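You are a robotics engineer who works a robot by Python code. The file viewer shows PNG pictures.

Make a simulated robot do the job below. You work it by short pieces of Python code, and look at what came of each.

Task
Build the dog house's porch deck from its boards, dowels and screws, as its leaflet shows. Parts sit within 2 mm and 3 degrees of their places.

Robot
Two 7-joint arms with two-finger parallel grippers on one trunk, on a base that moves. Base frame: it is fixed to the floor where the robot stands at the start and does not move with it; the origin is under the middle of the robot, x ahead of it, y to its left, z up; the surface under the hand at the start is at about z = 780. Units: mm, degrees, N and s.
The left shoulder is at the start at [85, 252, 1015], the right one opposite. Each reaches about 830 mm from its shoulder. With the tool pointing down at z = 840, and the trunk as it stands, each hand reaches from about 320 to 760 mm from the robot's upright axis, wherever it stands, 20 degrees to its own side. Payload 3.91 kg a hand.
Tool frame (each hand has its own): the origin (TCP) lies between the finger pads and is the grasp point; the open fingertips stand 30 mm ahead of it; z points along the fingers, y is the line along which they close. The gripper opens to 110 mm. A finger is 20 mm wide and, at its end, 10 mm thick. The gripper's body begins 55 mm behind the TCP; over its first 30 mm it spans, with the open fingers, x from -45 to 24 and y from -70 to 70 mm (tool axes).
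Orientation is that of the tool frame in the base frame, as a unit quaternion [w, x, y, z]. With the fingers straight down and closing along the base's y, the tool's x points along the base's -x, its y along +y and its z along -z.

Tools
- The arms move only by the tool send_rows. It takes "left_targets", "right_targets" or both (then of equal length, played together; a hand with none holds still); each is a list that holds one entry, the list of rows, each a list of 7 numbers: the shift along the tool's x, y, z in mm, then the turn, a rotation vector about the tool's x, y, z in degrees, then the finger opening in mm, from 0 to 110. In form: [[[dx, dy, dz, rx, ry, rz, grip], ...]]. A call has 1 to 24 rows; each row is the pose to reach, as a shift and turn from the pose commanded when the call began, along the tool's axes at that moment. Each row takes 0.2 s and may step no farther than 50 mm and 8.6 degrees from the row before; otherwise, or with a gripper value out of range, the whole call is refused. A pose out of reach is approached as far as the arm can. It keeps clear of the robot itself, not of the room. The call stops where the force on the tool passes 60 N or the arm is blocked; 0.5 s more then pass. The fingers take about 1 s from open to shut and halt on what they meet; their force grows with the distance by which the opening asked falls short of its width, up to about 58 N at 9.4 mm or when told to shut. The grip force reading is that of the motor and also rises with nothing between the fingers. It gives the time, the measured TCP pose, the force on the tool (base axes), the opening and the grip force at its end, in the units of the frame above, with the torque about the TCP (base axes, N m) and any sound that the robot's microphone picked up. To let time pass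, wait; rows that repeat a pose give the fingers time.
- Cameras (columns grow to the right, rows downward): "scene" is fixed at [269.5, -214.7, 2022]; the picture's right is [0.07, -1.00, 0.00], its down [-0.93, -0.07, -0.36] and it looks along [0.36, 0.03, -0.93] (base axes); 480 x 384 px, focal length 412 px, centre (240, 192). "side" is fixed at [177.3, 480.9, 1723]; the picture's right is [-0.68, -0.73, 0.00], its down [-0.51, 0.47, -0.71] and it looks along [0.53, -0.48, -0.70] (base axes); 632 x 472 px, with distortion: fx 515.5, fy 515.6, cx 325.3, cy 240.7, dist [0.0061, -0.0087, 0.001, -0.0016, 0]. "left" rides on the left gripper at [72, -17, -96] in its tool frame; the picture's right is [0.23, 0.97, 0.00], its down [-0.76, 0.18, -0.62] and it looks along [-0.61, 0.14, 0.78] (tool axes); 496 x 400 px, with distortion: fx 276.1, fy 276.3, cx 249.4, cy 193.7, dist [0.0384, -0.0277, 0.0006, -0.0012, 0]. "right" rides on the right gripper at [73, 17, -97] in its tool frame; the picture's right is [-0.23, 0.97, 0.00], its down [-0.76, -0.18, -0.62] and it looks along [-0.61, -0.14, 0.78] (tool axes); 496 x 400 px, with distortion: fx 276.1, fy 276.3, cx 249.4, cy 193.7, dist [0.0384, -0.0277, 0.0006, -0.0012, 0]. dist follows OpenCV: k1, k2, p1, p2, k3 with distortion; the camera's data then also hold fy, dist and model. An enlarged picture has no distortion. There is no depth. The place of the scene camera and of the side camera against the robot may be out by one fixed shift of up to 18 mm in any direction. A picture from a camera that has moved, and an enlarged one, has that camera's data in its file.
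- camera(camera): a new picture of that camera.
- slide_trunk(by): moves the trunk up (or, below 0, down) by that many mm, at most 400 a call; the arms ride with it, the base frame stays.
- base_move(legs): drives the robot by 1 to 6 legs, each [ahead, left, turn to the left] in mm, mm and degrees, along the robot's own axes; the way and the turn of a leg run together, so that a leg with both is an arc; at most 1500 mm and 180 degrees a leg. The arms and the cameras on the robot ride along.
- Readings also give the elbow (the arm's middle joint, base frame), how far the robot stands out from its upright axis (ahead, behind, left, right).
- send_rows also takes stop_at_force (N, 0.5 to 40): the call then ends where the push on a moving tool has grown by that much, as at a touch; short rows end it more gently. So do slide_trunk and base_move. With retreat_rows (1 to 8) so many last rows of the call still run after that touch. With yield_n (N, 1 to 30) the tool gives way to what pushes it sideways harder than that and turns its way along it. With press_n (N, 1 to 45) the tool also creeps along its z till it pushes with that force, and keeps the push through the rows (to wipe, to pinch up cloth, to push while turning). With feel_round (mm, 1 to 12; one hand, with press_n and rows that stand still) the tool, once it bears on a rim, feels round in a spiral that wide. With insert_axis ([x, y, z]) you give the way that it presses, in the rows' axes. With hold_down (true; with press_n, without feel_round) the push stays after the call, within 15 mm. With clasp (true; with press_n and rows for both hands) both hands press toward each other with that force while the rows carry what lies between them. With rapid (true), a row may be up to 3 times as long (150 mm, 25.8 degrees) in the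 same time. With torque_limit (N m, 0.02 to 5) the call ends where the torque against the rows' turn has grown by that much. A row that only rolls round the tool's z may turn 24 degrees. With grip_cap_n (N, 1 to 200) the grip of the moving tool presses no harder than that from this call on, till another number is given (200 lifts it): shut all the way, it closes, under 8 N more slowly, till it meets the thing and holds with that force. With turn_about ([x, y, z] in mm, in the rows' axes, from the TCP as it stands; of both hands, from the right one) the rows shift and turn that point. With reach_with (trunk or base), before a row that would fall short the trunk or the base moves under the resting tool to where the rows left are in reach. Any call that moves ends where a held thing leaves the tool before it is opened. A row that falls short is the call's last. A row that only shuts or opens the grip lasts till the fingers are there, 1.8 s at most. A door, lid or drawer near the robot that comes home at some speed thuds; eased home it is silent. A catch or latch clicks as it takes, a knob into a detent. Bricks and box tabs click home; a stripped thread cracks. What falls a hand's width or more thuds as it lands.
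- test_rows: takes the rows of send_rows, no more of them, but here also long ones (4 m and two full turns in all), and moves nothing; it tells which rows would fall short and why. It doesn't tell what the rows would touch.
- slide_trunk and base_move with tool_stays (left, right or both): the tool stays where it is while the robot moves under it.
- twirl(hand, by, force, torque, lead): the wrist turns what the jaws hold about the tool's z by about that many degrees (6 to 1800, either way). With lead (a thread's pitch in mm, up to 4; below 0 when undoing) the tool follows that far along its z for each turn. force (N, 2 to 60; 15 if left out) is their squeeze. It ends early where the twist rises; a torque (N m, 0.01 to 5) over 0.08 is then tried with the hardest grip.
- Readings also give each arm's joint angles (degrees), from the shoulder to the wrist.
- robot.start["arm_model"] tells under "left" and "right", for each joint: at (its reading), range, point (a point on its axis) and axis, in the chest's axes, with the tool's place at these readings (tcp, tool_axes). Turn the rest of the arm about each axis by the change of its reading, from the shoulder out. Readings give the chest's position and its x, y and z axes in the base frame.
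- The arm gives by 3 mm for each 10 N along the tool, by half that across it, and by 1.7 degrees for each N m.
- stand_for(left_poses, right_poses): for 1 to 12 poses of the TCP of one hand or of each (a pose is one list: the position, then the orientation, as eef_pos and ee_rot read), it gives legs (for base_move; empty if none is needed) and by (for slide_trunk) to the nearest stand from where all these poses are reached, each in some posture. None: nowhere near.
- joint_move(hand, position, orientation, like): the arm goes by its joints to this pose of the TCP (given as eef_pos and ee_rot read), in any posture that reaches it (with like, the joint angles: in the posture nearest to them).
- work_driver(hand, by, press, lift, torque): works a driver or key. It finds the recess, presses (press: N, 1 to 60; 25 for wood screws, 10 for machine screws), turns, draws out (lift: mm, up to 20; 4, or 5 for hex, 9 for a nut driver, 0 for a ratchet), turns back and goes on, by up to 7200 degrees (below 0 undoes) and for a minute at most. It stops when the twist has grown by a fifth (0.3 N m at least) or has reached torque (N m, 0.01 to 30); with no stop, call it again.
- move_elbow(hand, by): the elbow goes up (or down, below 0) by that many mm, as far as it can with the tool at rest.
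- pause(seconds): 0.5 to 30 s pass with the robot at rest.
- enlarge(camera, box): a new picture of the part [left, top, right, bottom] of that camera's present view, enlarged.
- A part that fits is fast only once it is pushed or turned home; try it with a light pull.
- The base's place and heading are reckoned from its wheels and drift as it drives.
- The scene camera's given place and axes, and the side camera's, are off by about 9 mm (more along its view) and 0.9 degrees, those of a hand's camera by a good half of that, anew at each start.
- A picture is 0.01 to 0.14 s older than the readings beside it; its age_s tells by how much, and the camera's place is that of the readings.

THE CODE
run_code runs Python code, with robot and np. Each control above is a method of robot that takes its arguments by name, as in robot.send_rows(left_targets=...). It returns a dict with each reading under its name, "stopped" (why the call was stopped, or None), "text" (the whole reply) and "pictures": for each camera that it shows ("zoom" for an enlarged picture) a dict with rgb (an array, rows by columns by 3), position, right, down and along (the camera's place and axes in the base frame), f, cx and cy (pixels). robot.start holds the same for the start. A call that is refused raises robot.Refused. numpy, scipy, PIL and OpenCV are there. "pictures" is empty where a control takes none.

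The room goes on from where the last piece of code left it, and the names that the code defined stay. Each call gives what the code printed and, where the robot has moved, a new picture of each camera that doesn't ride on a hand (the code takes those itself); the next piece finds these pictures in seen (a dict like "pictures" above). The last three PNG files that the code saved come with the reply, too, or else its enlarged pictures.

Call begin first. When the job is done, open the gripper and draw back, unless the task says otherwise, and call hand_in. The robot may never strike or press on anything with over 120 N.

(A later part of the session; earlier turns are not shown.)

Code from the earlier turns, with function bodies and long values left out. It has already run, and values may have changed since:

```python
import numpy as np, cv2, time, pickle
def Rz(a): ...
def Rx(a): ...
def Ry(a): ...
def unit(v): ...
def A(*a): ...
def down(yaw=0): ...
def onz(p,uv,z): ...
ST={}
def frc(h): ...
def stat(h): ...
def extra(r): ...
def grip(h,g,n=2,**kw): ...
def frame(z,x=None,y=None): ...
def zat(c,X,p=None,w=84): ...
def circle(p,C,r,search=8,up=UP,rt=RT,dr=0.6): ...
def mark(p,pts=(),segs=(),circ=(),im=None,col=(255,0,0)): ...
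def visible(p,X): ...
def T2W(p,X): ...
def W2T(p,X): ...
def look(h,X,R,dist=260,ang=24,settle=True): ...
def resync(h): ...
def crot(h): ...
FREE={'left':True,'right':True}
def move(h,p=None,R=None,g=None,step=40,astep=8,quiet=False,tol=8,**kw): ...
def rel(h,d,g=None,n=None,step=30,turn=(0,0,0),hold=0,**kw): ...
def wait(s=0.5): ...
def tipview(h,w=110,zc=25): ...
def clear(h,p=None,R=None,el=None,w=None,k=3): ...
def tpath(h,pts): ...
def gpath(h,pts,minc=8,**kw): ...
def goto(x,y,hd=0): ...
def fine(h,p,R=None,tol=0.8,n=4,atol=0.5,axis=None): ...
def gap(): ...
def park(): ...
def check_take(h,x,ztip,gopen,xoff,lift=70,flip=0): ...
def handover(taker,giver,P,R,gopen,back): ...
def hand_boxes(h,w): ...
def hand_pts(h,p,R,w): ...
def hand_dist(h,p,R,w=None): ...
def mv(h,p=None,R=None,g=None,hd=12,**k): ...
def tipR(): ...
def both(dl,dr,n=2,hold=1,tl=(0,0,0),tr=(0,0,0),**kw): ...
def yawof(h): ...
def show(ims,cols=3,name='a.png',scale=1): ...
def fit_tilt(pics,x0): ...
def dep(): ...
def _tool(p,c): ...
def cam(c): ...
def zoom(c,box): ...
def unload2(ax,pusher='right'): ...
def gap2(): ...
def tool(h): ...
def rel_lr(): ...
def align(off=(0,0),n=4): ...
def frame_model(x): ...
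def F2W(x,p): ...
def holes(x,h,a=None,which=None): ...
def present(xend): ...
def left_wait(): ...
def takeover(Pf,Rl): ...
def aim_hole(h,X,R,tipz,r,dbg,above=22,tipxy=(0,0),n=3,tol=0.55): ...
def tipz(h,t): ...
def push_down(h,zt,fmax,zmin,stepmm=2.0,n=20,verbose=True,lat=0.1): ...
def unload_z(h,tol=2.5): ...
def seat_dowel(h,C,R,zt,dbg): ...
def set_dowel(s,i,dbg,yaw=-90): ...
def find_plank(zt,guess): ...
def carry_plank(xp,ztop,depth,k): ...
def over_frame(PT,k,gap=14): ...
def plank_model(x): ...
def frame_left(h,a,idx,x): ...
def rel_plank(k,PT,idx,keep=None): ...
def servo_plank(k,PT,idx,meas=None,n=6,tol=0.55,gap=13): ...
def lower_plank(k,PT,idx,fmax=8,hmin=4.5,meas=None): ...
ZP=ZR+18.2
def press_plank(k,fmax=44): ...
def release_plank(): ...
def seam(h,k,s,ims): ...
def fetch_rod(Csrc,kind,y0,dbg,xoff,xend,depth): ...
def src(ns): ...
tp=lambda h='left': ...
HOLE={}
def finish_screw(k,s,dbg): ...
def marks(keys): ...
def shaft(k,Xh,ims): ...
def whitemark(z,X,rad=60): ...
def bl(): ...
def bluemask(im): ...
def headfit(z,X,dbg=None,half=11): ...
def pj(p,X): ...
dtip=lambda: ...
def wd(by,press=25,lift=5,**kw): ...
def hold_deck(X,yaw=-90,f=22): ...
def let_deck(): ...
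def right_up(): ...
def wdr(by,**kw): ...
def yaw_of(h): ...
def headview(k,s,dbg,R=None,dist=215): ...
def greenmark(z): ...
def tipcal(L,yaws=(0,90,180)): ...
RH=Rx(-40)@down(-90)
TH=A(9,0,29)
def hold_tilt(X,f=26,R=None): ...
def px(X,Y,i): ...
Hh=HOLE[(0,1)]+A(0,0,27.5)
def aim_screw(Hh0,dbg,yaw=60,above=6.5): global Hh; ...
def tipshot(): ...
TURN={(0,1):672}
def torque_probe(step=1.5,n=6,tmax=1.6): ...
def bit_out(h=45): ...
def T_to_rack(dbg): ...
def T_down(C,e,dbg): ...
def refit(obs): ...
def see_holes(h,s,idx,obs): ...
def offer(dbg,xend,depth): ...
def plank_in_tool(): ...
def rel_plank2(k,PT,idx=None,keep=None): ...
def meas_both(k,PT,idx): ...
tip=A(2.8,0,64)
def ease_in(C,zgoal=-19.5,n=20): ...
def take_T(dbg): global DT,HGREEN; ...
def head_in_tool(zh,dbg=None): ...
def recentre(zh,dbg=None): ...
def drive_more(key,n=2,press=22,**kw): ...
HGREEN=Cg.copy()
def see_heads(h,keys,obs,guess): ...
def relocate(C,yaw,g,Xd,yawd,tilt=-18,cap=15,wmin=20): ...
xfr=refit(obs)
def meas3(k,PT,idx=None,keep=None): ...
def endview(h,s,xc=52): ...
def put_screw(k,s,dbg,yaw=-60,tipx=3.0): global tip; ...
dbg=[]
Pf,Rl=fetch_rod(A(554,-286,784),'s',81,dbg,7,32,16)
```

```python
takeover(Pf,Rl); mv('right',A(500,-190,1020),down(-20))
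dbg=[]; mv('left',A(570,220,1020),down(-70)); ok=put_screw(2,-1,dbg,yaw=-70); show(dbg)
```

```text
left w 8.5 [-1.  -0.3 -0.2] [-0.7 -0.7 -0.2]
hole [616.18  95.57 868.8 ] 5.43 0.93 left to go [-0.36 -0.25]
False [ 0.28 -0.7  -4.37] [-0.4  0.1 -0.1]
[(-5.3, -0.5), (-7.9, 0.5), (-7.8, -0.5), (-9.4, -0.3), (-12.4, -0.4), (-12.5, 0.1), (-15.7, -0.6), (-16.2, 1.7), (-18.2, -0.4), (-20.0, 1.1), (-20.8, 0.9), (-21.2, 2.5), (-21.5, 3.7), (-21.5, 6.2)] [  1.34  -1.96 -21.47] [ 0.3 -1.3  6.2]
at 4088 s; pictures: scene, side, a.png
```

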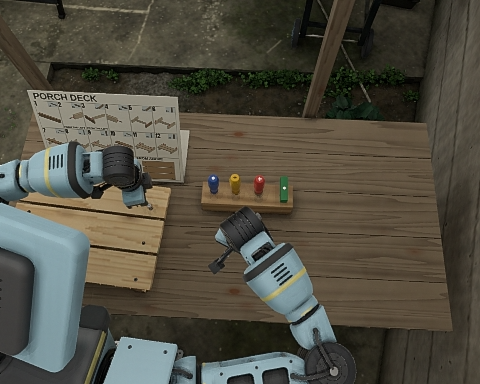

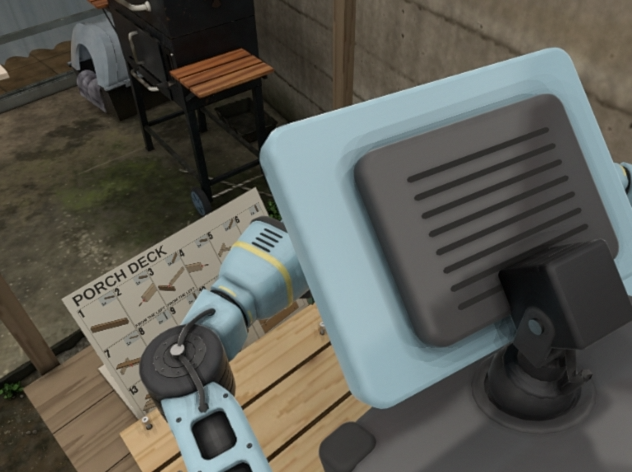

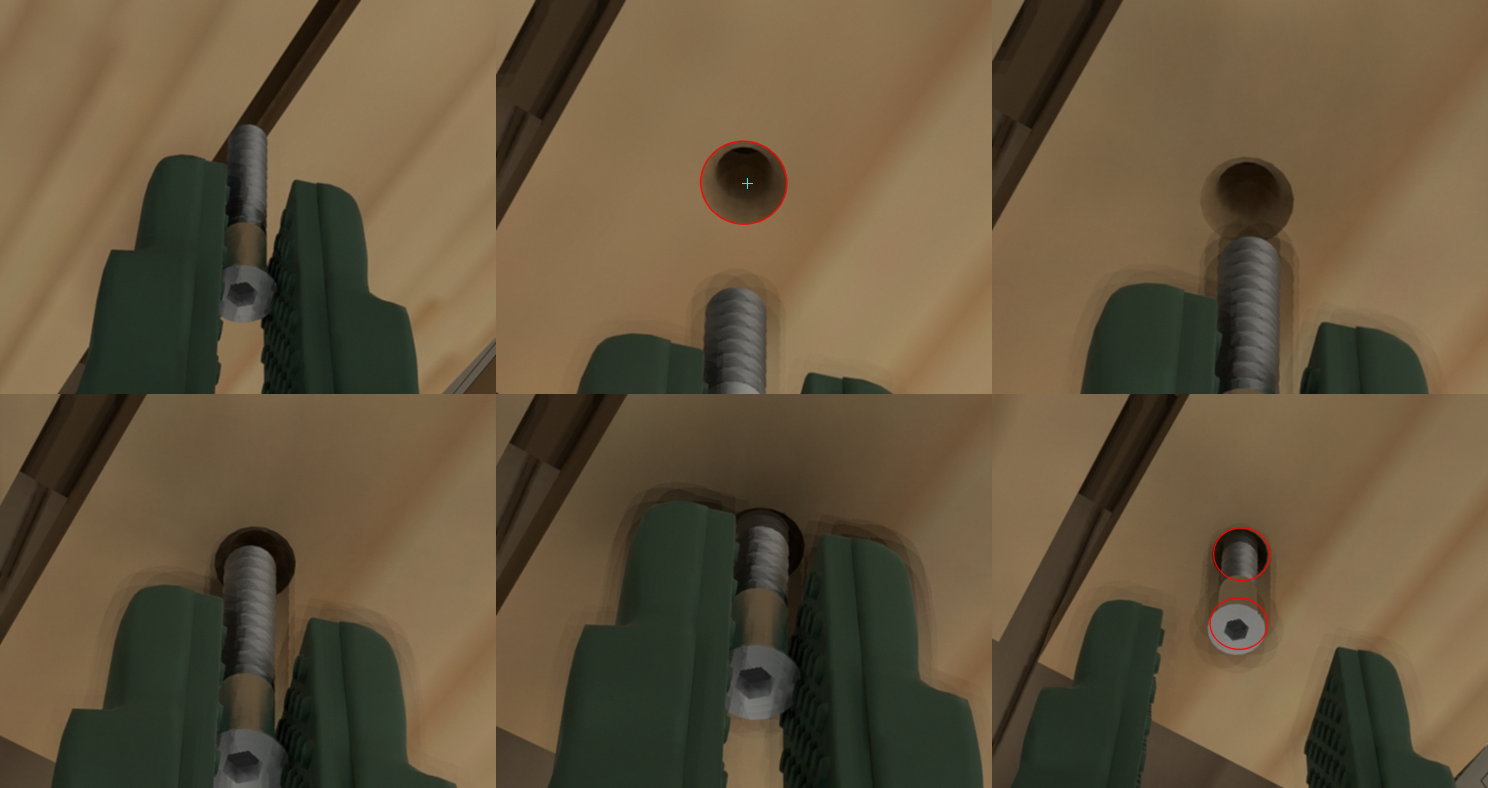

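```python
mv('left',A(530,280,1020),down(-90)); left_wait()
dbg=[]
gpath('right',[(A(580,-290,1040),down(45)),(A(HGREEN[0]-15,HGREEN[1]-25,1040),down(95)),(A(HGREEN[0],HGREEN[1]-22,990),down(95))],g=100); wait()
a=cam('right'); z=zat('right',A(HGREEN[0],HGREEN[1],916),a,200); ct=onz(z,greenmark(z),916.1)
zh_=zat('right',HGREEN,a,84); ch=circle(zh_,HGREEN,5.5,8); print(ct,ch)
dbg+=[mark(z,segs=[(ct+Rz(5)@A(37,0,0),ct-Rz(5)@A(37,0,0))]),mark(zh_,circ=[(ch[0],ch[1])])]
show(dbg,2,scale=1.4)
```

```text
at [ 718.7 -304.2  992.8] elb [412.5, -296.4, 1135.7] [(62, 'red', 'hand'), (64, 'T', 'hand'), (120, 'yellow', 'hand')]
[ 716.1  -286.63  916.1 ] (array([ 716.18, -283.22,  850.  ]), np.float64(5.484000968844335), 0.04250547118628326, np.float64(0.7361111111111112))
at 4098 s; pictures: scene, side, a.png
```

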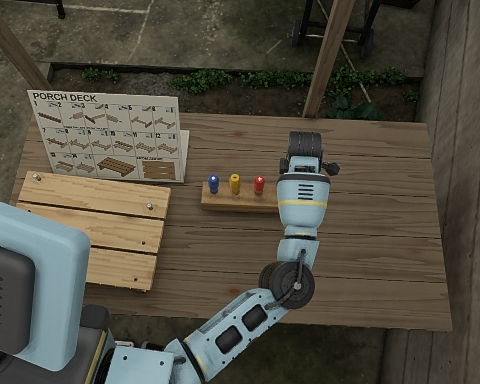

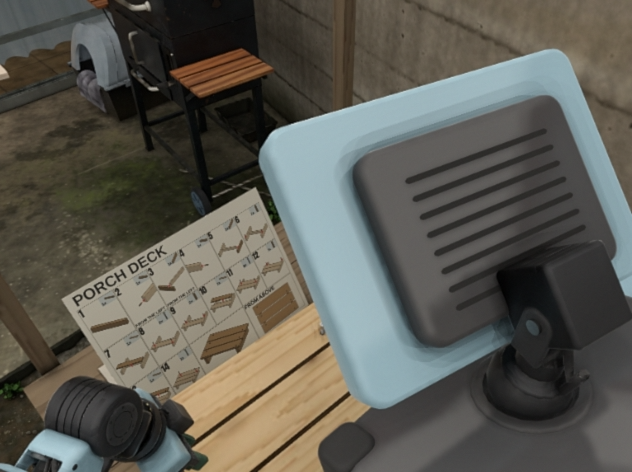

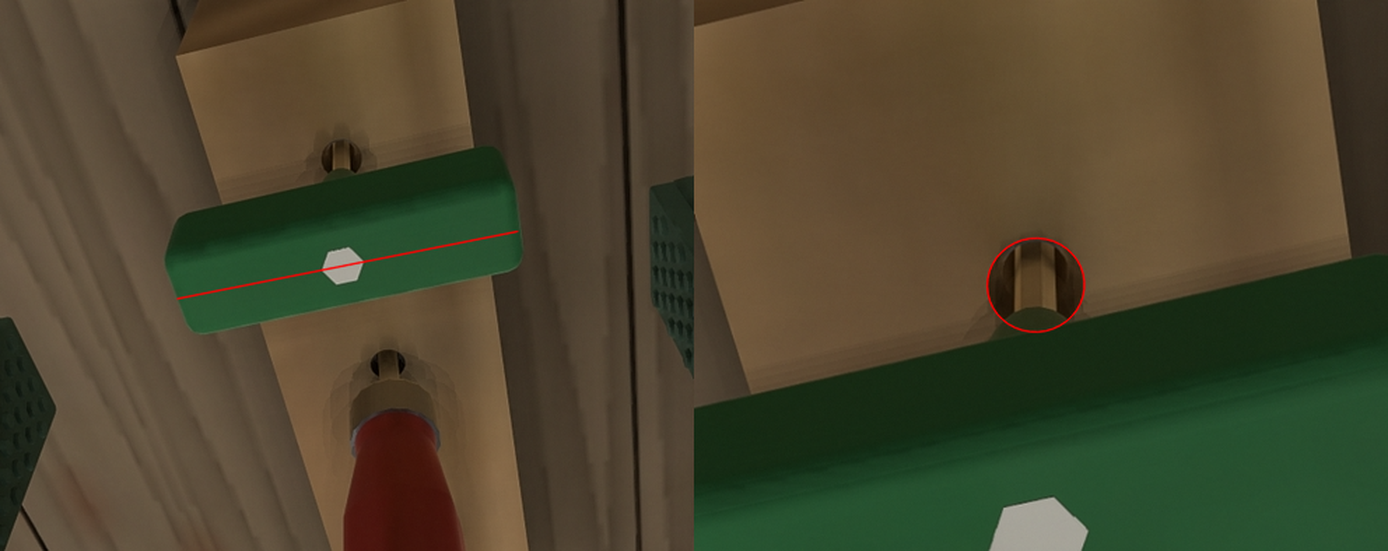

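```python
HGREEN=ch[0].copy(); dbg=[]
ug=unit(A(0,-0.024,1)); R=frame(-ug,x=down(95)[:,0]); Pg=A(ct[0],ct[1],915.3)
mv('right',Pg+ug*40,R,step=10); fine('right',Pg+ug*40,R,atol=0.3)
r=move('right',Pg,R,step=4,stop_at_force=3); assert not r['stopped'],extra(r)
fine('right',Pg,R,tol=0.7,atol=0.3); FREE['right']=False
for i in range(4):
    wait(); z=tipview('right',200,10); u=greenmark(z); pgz=tool('right')[0][2]
    t=W2T(z,onz(z,u,916.1+z['tp'][2]-pgz)); print('top in tool',t)
    if np.linalg.norm(t[:2])<0.7: break
    rel('right',(crot('right')@A(t[0],t[1],0))*0.7,n=1,hold=1)
grip('right',82,1); grip('right',0,3,grip_cap_n=200); wait(); pg=tool('right')[0]; print('grip',pg,ST['right_width'],ST['right_grasp_force'],frc('right')); assert 73<ST['right_width']<77
DT=A(0,0,129.5+pg[2]-914.5); dbg.append(tipview('right',220,30))
r=rel('right',ug*20,n=8,stop_at_force=8); assert not r['stopped']
r=rel('right',ug*80,n=14,stop_at_force=8); assert not r['stopped']; FREE['right']=True; wait()
zt=tipview('right',84,125); dbg.append(mark(zt,pts=[T2W(zt,(0,0,q)) for q in(110,120,130,140)])); print(DT)
show(dbg,2,scale=1.4)
```

```text
top in tool [-0.47 -1.64 -0.96]
top in tool [-0.5  -0.65  0.33]
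top in tool [ 0.98  0.45 -0.22]
top in tool [-0.25 -0.61 -1.09]
grip [ 716.6  -285.89  915.07] 75.2 57.4 [-0.8  0.3  0.9]
[  0.     0.   130.07]
at 4118 s; pictures: scene, side, a.png
```

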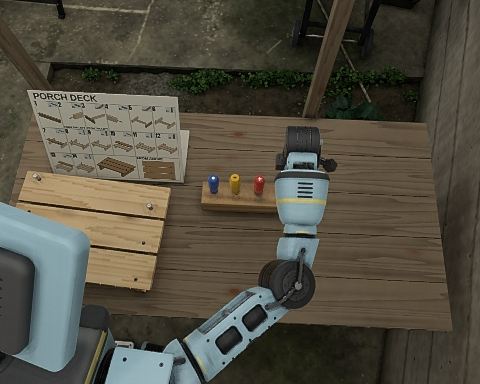

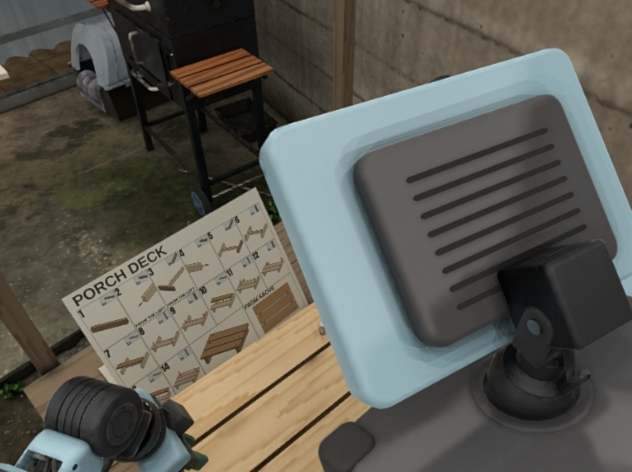

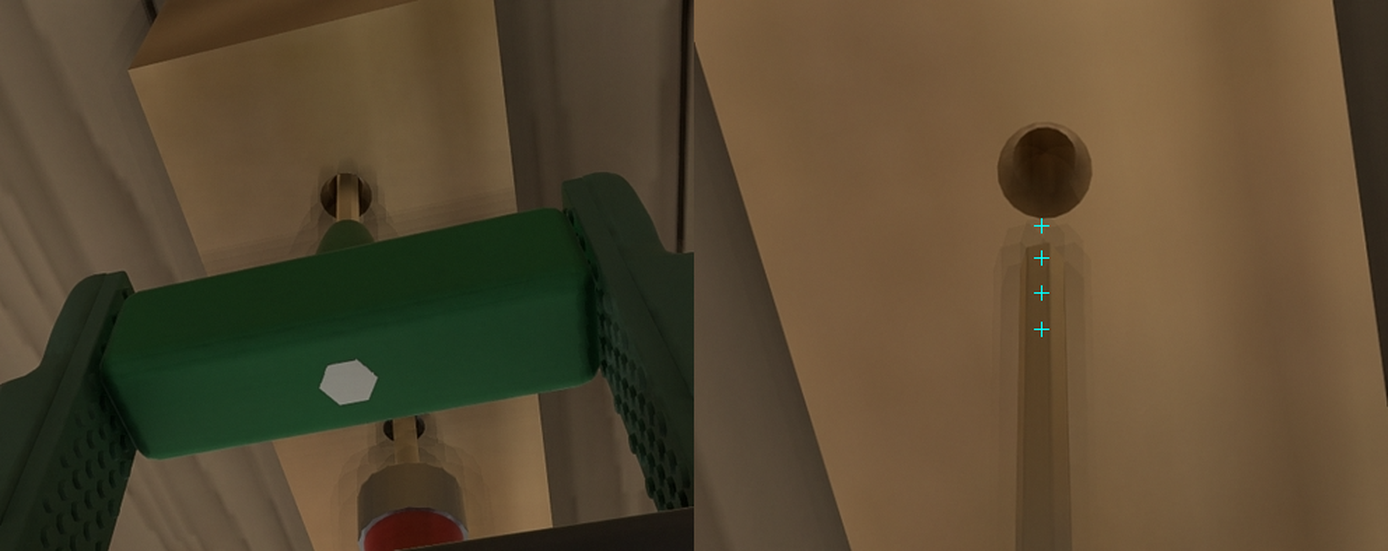

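```python
DT=A(-0.2,0,130)
mv('right',A(590,-285,1040),down(95),step=25); mv('right',A(550,-100,1075),down(60)); mv('right',A(590,80,1075),down(60))
mv('left',A(500,400,1030),Rx(-20)@down(-90)); hold_deck(F2W(xfr,(-10,130,ZP)),f=35)
dbg=[]; aim_screw(HOLE[(2,-1)]+A(0,0,28.5),dbg)
print([round(hand_dist('right',A(Hh[0],Hh[1],ZP+115),down(y))) for y in range(-100,241,30)], min(clear('right',A(Hh[0],Hh[1],ZP+120),down(y),np.array(ST['right_elbow']),76)[0] for y in range(-100,241,30)))
TURN[(2,-1)]=0; r=drive_more((2,-1),n=1)
```

```text
holding at [ 0.61 -0.77 -0.2 ] [-6.2  4.1 36.1]
head [array([617.23,  93.87, 897.3 ]), array([617.93,  92.07, 897.3 ])]
tip-head [0.16 1.34 6.2 ]
[174, 162, 158, 192, 197, 194, 208, 215, 206, 193, 197, 194] (119, 'blue', 'hand')
head-tip (tool) [ 0.15 -0.63  6.22] 0.98
head-tip (tool) [-0.01 -0.01  6.09] 0.97
None
{'stopped': None, 'clock': 4201.8, 'stops so far': 1, 'turned': 241.0} stops so far: 1 / turned: 241.0
tip over plank [-0.02 -0.43 29.31] [-0.01  0.01 -1.  ] FR [ 0.8  0.2 -0.4] FL [-1.4 -1.1 33.1] w 75.2 374 06:07
total 241.0
at 4202 s; pictures: scene, side, a.png
```

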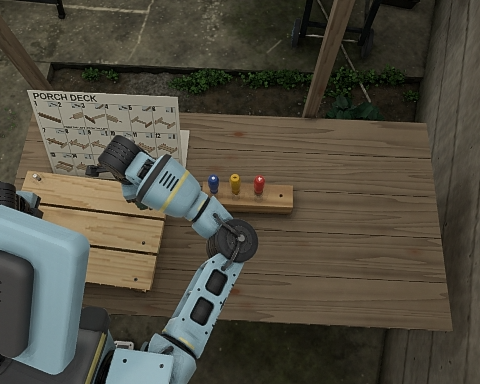

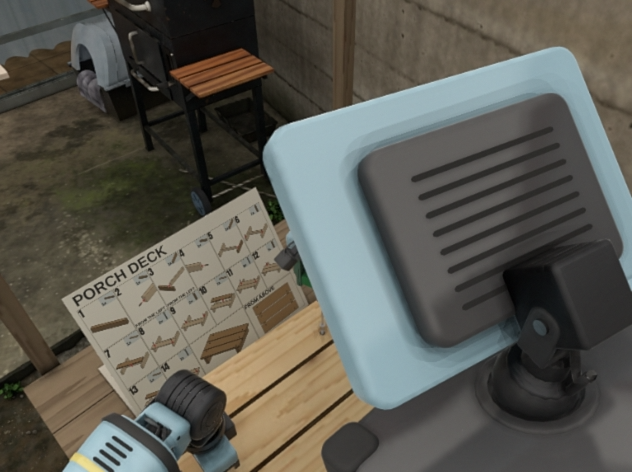

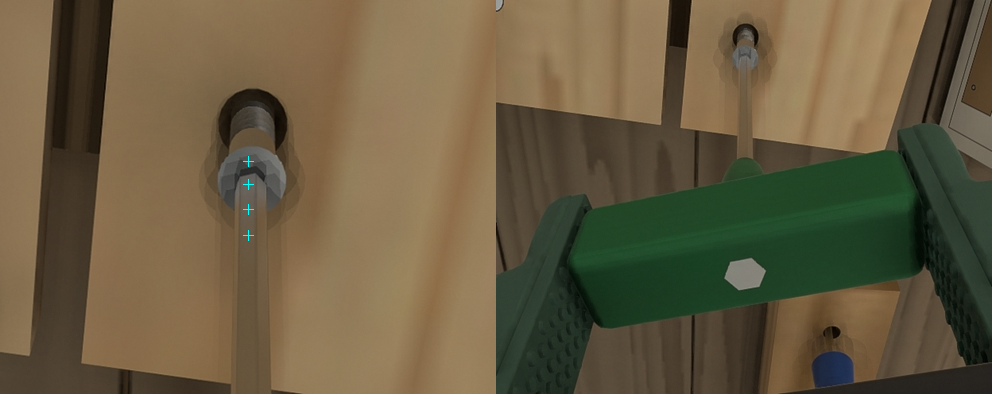

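```python
DT=A(-0.3,0.4,130); r=drive_more((2,-1),n=2)
```

```text
head-tip (tool) [0.5  0.04 1.42] 0.97
None
{'stopped': None, 'clock': 4256.9, 'stops so far': 1, 'turned': 796.0} stops so far: 1 / turned: 796.0
tip over plank [ 0.17 -0.21 23.5 ] [-0.  0. -1.] FR [-0.9 -0.5 -0.5] FL [ 0.   0.  33.3] w 75.2 334 06:13
total 1037.0
head-tip (tool) [-0.16  0.3   3.77] 0.99
None
{'stopped': None, 'clock': 4305.2, 'stops so far': 1, 'turned': 908.0} stops so far: 1 / turned: 908.0
tip over plank [-0.76 -0.23 13.5 ] [-0.  0. -1.] FR [-0.3  0.3 -0.7] FL [-1.  -0.8 33.8] w 75.2 261 06:18
total 1945.0
at 4305 s; pictures: scene, side, a.png
```

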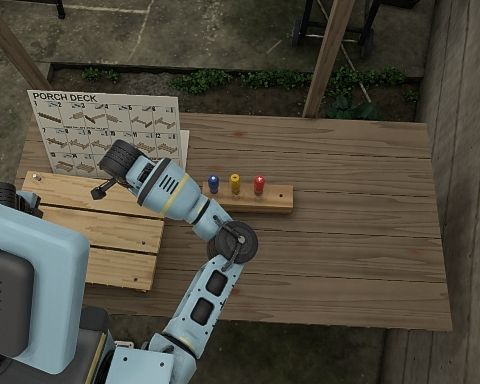

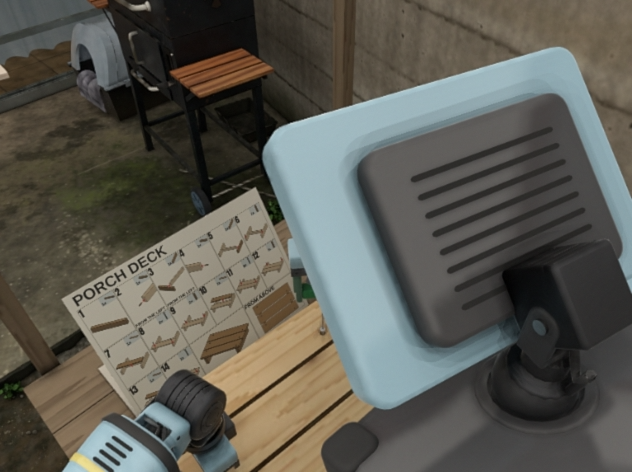

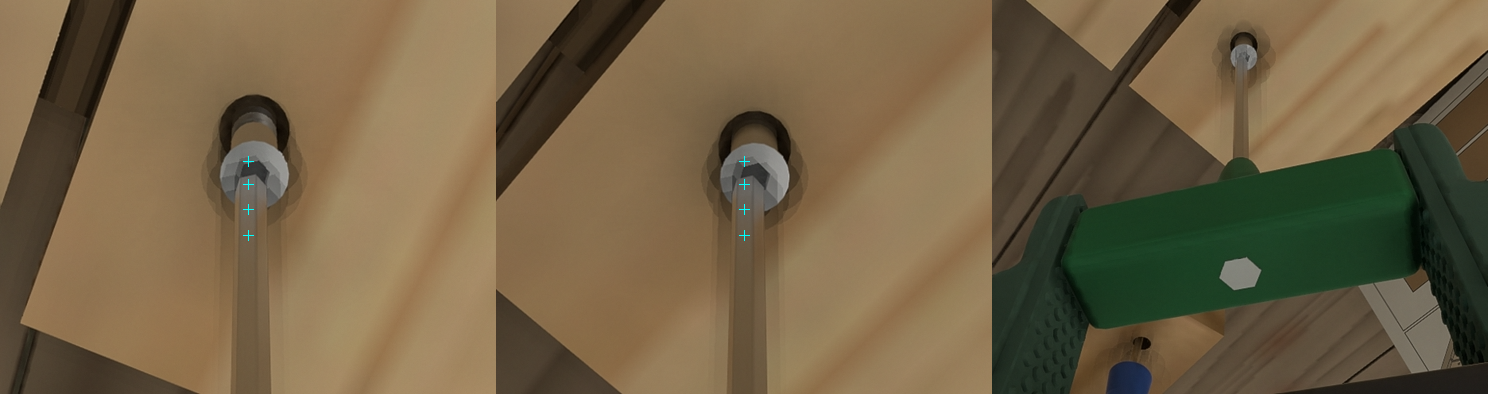

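```python
DT=A(-0.4,0.3,129.5); r=drive_more((2,-1),n=2)
```

```text
head-tip (tool) [0.5  1.05 2.62] 0.98
head-tip (tool) [ 0.05 -0.5   2.88] 0.99
None
{'stopped': None, 'clock': 4360.4, 'stops so far': 1, 'turned': 905.0} stops so far: 1 / turned: 905.0
tip over plank [-0.74 -1.16  7.  ] [-0. -0. -1.] FR [ 0.2  0.  -1.2] FL [ 0.5  1.5 33.8] w 75.2 275 06:23
total 2850.0
head-tip (tool) [0.4  1.15 1.56] 0.94
head-tip (tool) [0.7  0.5  1.23] 0.99
head-tip (tool) [0.15 0.31 1.38] 0.99
None
{'stopped': None, 'clock': 4400.5, 'stops so far': 1, 'turned': 306.0} stops so far: 1 / turned: 306.0
tip over plank [ 0.34 -0.54  0.12] [ 0.02  0.01 -1.  ] FR [ 0.6  1.8 -1.2] FL [-1.   0.3 32.6] w 75.2 217 06:27
total 3156.0
at 4400 s; pictures: scene, side, a.png
```

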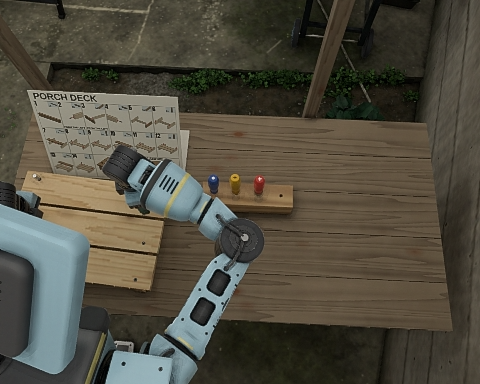

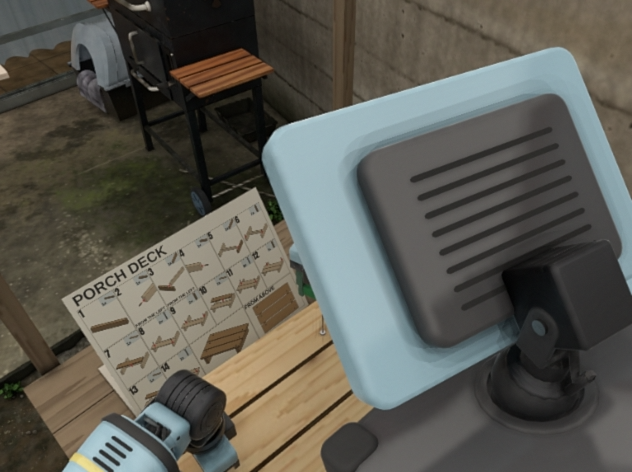

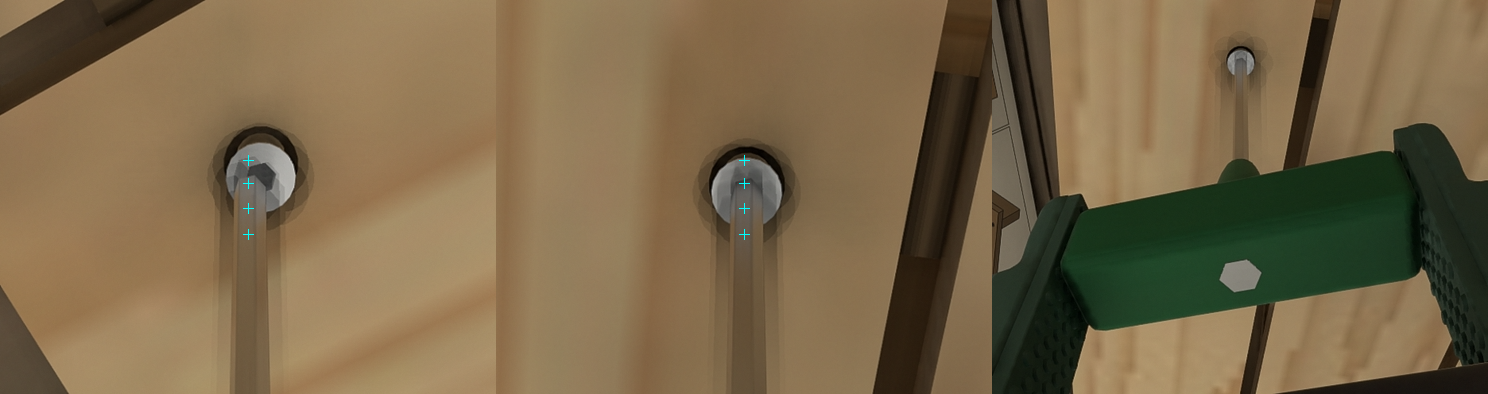

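```python
r=drive_more((2,-1),n=1)
```

```text
head-tip (tool) [-0.   -0.16 -3.66] 1.0
the twist has grown
{'stopped': 'the twist has grown', 'clock': 4441.5, 'stops so far': 1, 'turned': 455.0} stops so far: 1 / turned: 455.0 / stopped: the twist has grown
tip over plank [ 0.33 -0.26 -5.59] [ 0.02 -0.   -1.  ] FR [-1.   0.9 -0.2] FL [ 0.  -0.9 34. ] w 75.2 258 06:34
total 3611.0
at 4441 s; pictures: scene, side, a.png
```

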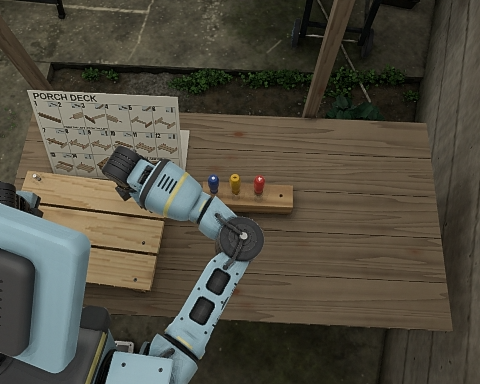

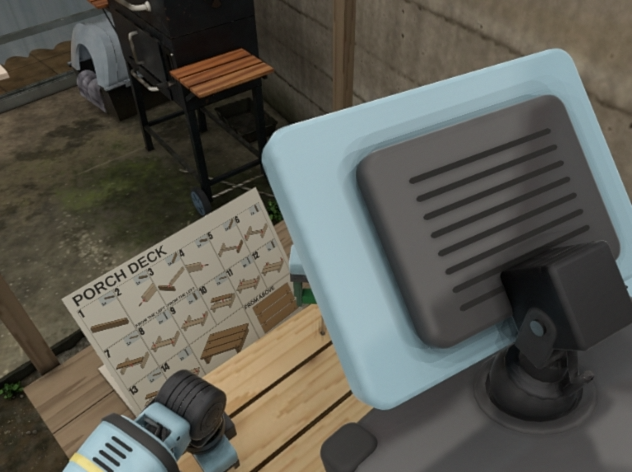

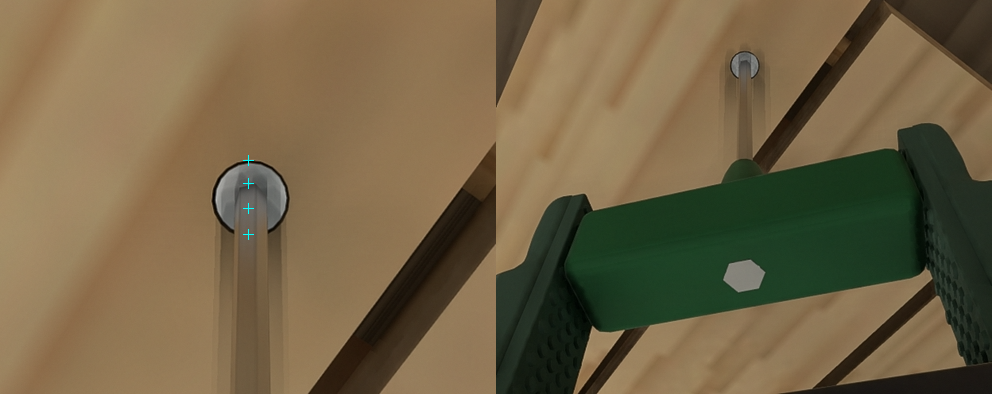

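```python
right_up(); torque_probe(n=10,tmax=1.2); bit_out(); let_deck()
mv('left',A(520,480,1060),down(-70),g=100); mv('right',A(520,30,1085),down(60))
goto(110,285,18); resync('left'); resync('right'); stat('left'); stat('right')
C=HOLE[(2,1)]; Xh=F2W(xfr,(-100,180,ZP))
mv('left',A(450,600,1050),down(-90))
print('right',tpath('right',[(C+A(0,0,131+70),down(60)),(C+A(0,0,120),down(60))]))
print('left',tpath('left',[(Xh-RH@TH+A(0,0,110),RH),(Xh-RH@TH,RH)]))
```

```text
[(1.5, -0.01), (2.3, 0.41), (2.7, 1.17), (3.2, 1.39)] [ 0.1 -0.8  4.5]
base [112.1, 287.5, 17.8] stopped None stops so far: 1
left p [ 395.9  678.4 1058.6] z [0.007, 0.001, -1.0] y [0.792, 0.611, 0.006] F [-0.3 -0.1  0.2] T [0.0, 0.02, -0.03] w 100.4 g 0.0 q [109.8, 63.9, -77.2, 124.9, 96.1, -99.6, -8.7] elb [153.9, 866.5, 1194.1]
right p [ 530.6  250.1 1082.7] z [-0.0, -0.003, -1.0] y [-0.976, 0.216, -0.0] F [ 0.4 -0.3 -0.2] T [0.01, 0.02, 0.01] w 74.8 g 58.3 q [113.4, 42.2, -76.5, 121.8, 99.5, -101.9, 21.2] elb [545.9, -50.7, 1206.4]
right ok
left ok
at 4465 s; pictures: scene, side
```

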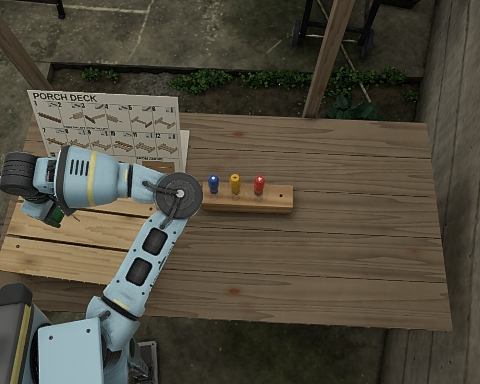

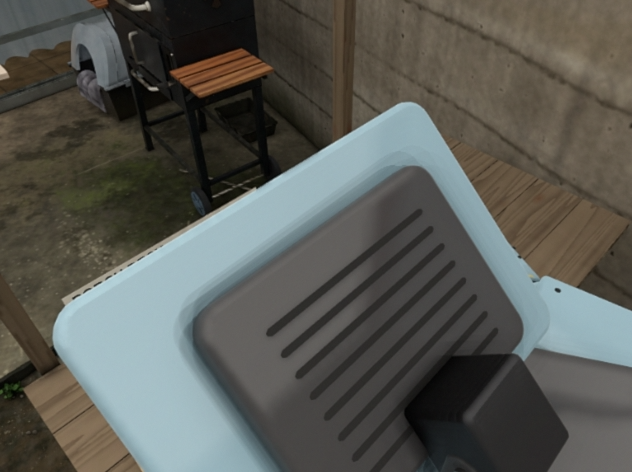

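```python
look('left',F2W(xfr,(10,176,ZP)),down(-90)@Ry(8),290); obs=[]; see_heads('left',[(0,1),(1,1)],obs,xfr)
dd=np.mean([c-F2W(xfr,m) for m,c in obs],0); print(dd)
a=cam('left'); H0=C+A(dd[0],dd[1],28.5); dbg=[]
if visible(a,H0): z=zat('left',H0,a,100); c,rr=headfit(z,H0,dbg,half=18); print(c,rr); H0=c if 4.5<rr<5.5 else H0
mv('left',A(450,540,1030),Rx(-15)@down(-90))
hold_tilt(Xh+dd*A(1,1,0),f=36)
print([round(hand_dist('right',A(H0[0],H0[1],ZP+120),down(y))) for y in range(-100,241,30)], min(clear('right',A(H0[0],H0[1],ZP+120),down(y),np.array(ST['right_elbow']),76)[0] for y in range(-100,241,30)))
DT=A(-0.8,0.3,129.3); aim_screw(H0,dbg,yaw=70); recentre(ZP+28.8,dbg); show(dbg,3); stat('right')
```

```text
left (0, 1) [0.4  1.25] 4.95
left (1, 1) [0.45 1.25] 5.07
[0.43 1.25 0.  ]
[673.38 451.68 897.3 ] 3.036445290137795
at [ 432.7  460.4 1007.5] elb [241.5, 824.8, 1109.3] [(328, 'leaflet', 'hand'), (560, 'rack', 'hand'), (567, 'blue', 'hand')]
at [433.4 459.7 910.2] elb [225.7, 812.9, 1064.7] [(279, 'leaflet', 'hand'), (540, 'rack', 'hand'), (559, 'blue', 'hand')]
holding at [ 0.61 -1.97  0.38] [-3.6  1.2 32.1]
[108, 113, 102, 94, 107, 111, 108, 113, 136, 136, 122, 111] (109, 'leaflet', 'hand')
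head [array([661.13, 446.93, 897.3 ]), array([662.28, 446.43, 897.3 ])]
tip-head [0.13 0.49 7.  ]
head-tip (tool) [ 0.07 -0.05  6.86] 0.98
right p [ 662.   446.1 1033.6] z [-0.001, 0.002, -1.0] y [-0.94, 0.341, 0.002] F [-0.5  0.6 -1.3] T [-0.01, 0.01, 0.0] w 74.8 g 58.0 q [111.2, 5.8, -83.8, 62.2, 87.4, -95.6, 4.1] elb [551.8, 157.3, 1193.9]
at 4489 s; pictures: scene, side, a.png
```

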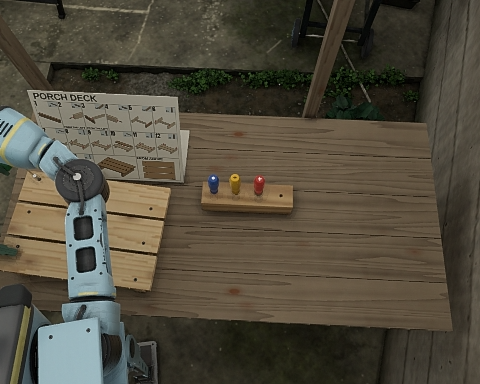

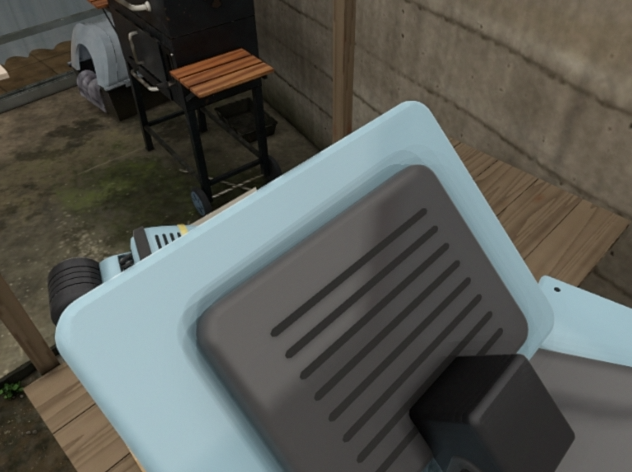

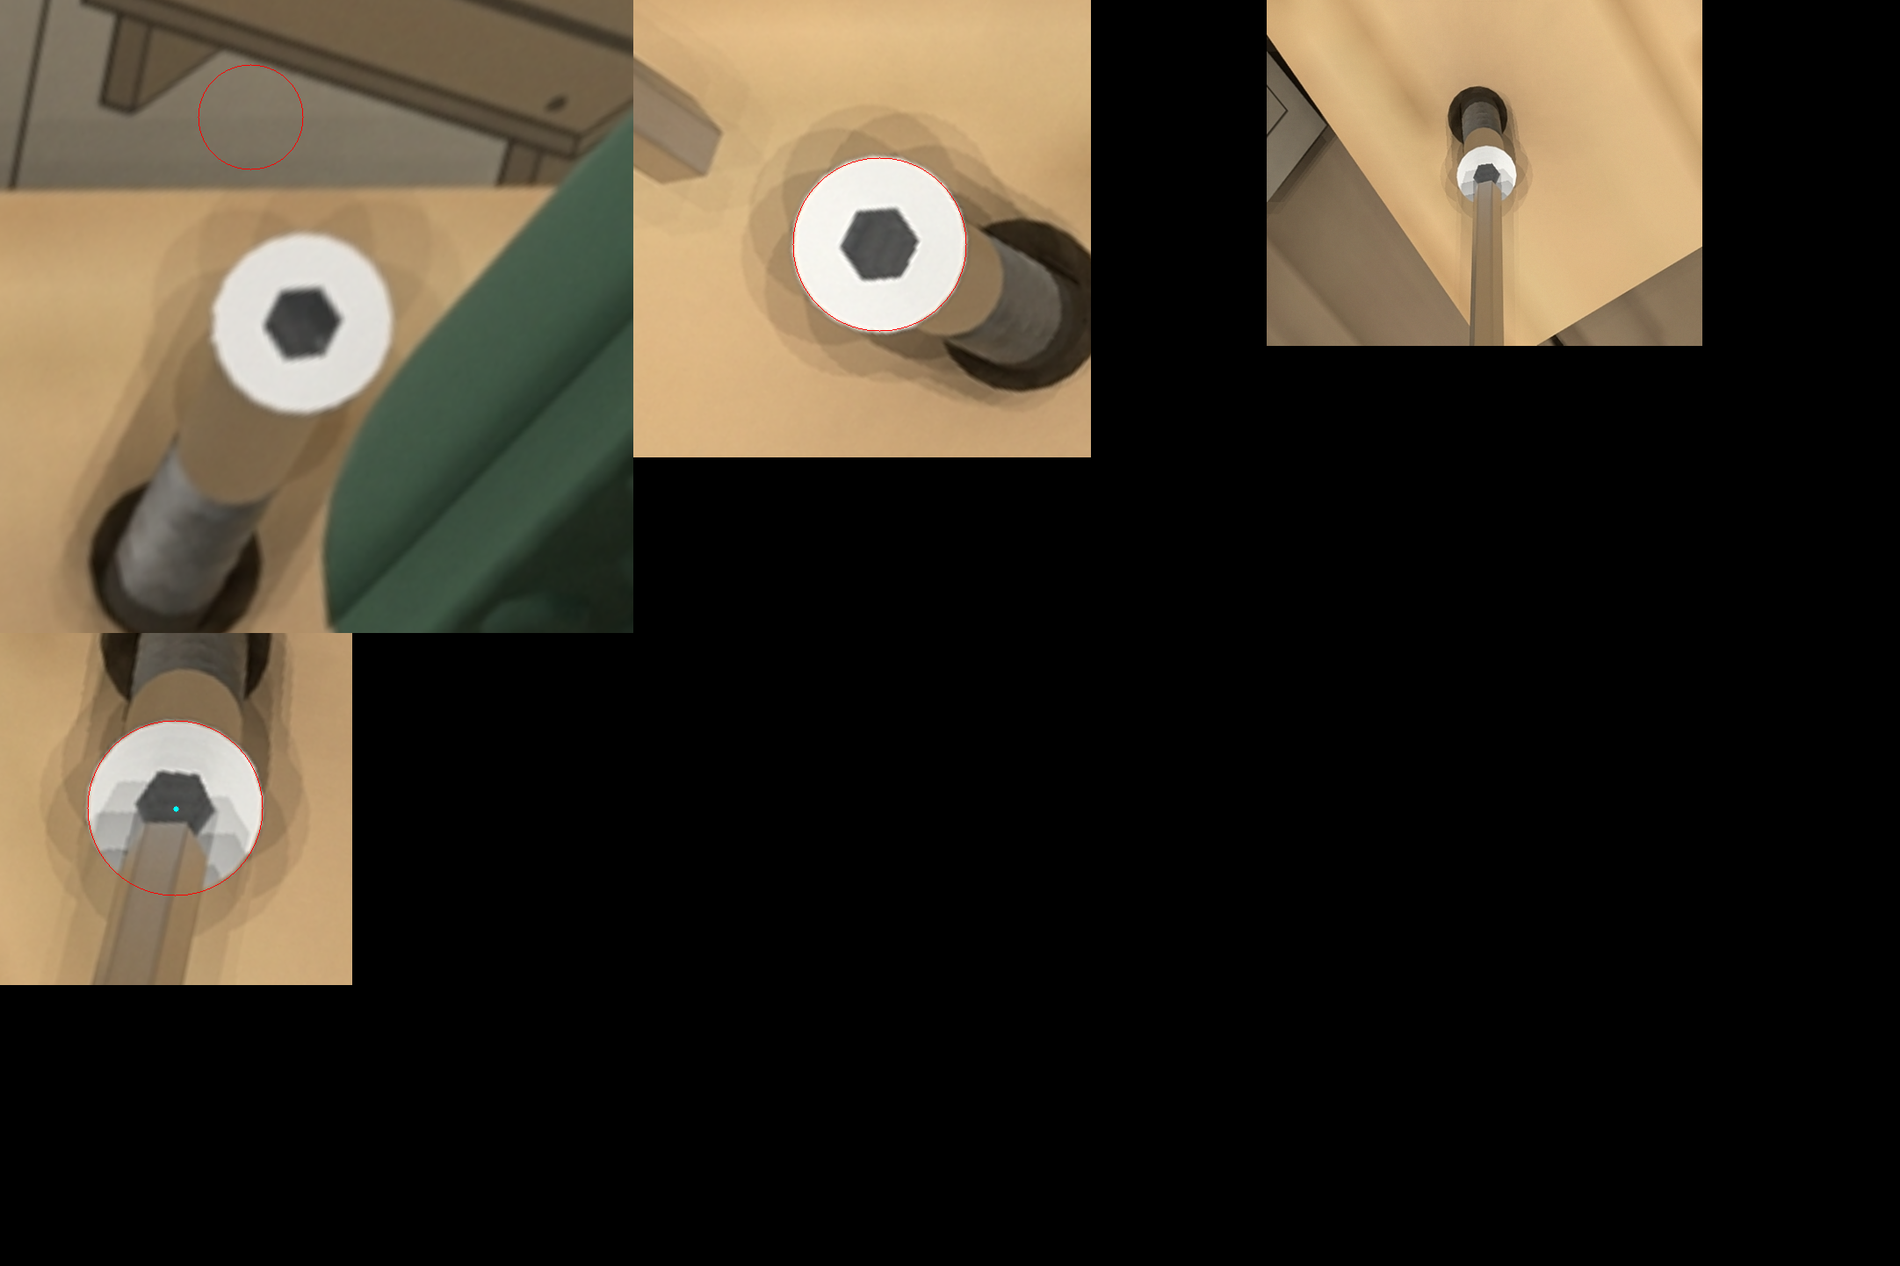

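```python
TURN[(2,1)]=0; DT=A(-1.1,0.3,129.3); r=drive_more((2,1),n=2)
```

```text
head-tip (tool) [0.47 0.   6.56] 0.98
None
{'stopped': None, 'clock': 4554.2, 'stops so far': 1, 'turned': 864.0} stops so far: 1 / turned: 864.0
tip over plank [ 1.   -2.05 22.6 ] [ 0.  0. -1.] FR [-0.1  0.  -0.8] FL [-1.6  0.9 28.6] w 74.8 213 06:43
total 864.0
head-tip (tool) [1.6  0.6  1.59] 0.98
head-tip (tool) [ 0.04 -0.31  2.  ] 0.99
None
{'stopped': None, 'clock': 4607.9, 'stops so far': 1, 'turned': 740.0} stops so far: 1 / turned: 740.0
tip over plank [ 1.27 -3.56 16.3 ] [ 0.  0. -1.] FR [-0.7 -0.7  0.2] FL [-1.9  0.4 29.4] w 74.8 132 06:45
total 1604.0
at 4608 s; pictures: scene, side, a.png
```

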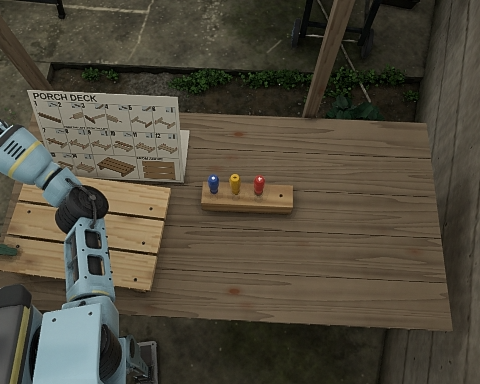

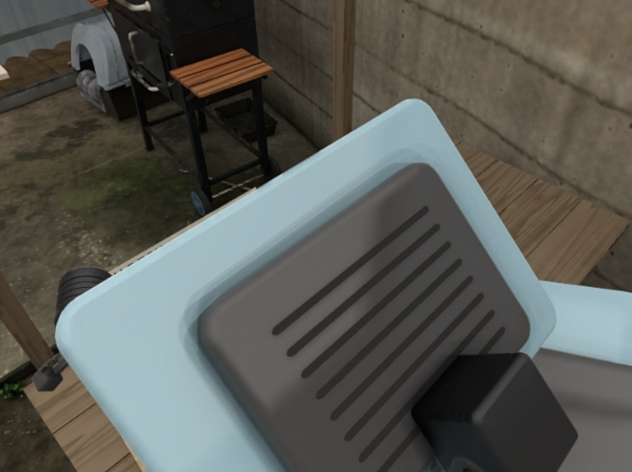

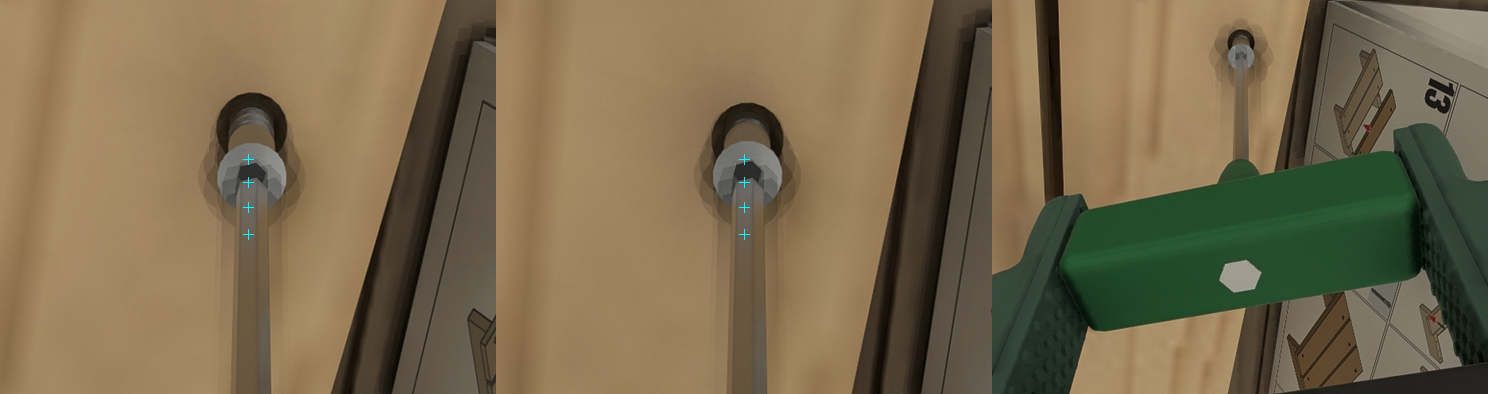

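```python
for i in range(6):
    if frc('left')[2]>38: break
    rel('left',A(0,0,-1.5),n=2,hold=1)
r=drive_more((2,1),n=2)
```

```text
head-tip (tool) [1.3  0.95 0.83] 0.98
head-tip (tool) [0.35 0.1  0.53] 0.98
None
{'stopped': None, 'clock': 4665.8, 'stops so far': 1, 'turned': 738.0} stops so far: 1 / turned: 738.0
tip over plank [ 0.65 -3.75 10.4 ] [ 0.  0. -1.] FR [-0.6  0.5 -0.2] FL [-1.6  1.9 37.7] w 74.8 159 06:49
total 2342.0
head-tip (tool) [1.7  0.85 1.18] 0.99
head-tip (tool) [-0.05  0.85 -0.15] 0.96
None
{'stopped': None, 'clock': 4721.8, 'stops so far': 1, 'turned': 745.0} stops so far: 1 / turned: 745.0
tip over plank [ 2.67 -3.7   3.4 ] [ 0.  0. -1.] FR [-0.3  0.4 -0.5] FL [-2.1  0.7 37.9] w 74.8 152 06:51
total 3087.0
at 4722 s; pictures: scene, side, a.png
```

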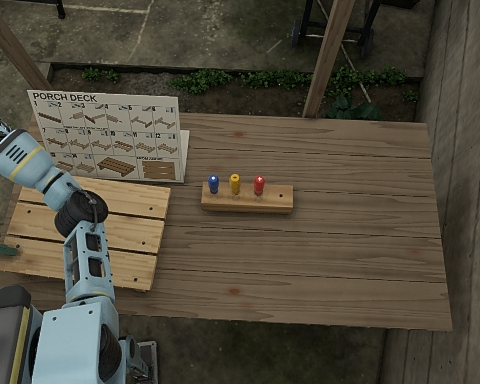

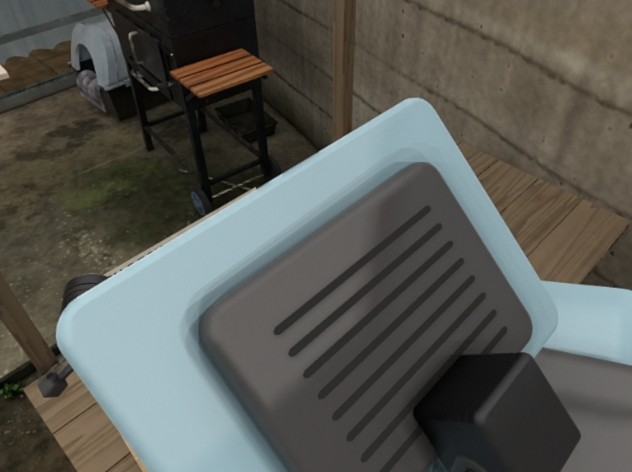

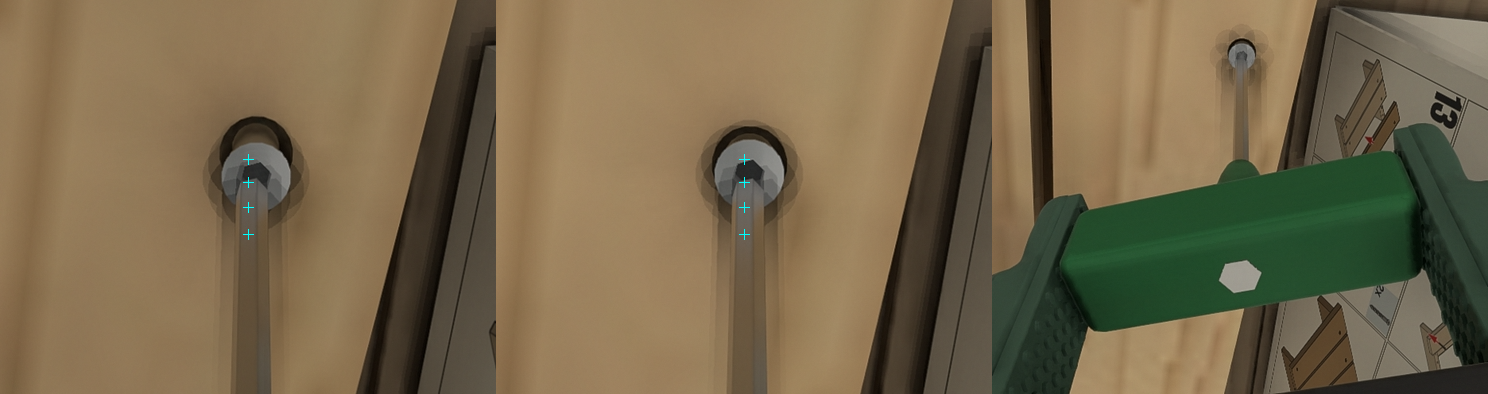

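```python
rel('right',A(0,0,2),n=1,hold=1); r=drive_more((2,1),n=1)
```

```text
head-tip (tool) [1.24 0.84 2.17] 0.99
head-tip (tool) [-0.21 -0.16  2.09] 0.99
the twist has grown
{'stopped': 'the twist has grown', 'clock': 4774.4, 'stops so far': 1, 'turned': 507.0} stops so far: 1 / turned: 507.0 / stopped: the twist has grown
tip over plank [ 1.83 -2.12 -6.79] [ 0.02  0.01 -1.  ] FR [-1.1  0.3 -0.6] FL [-1.2  1.2 37.1] w 74.8 151 06:54
total 3594.0
at 4774 s; pictures: scene, side, a.png
```

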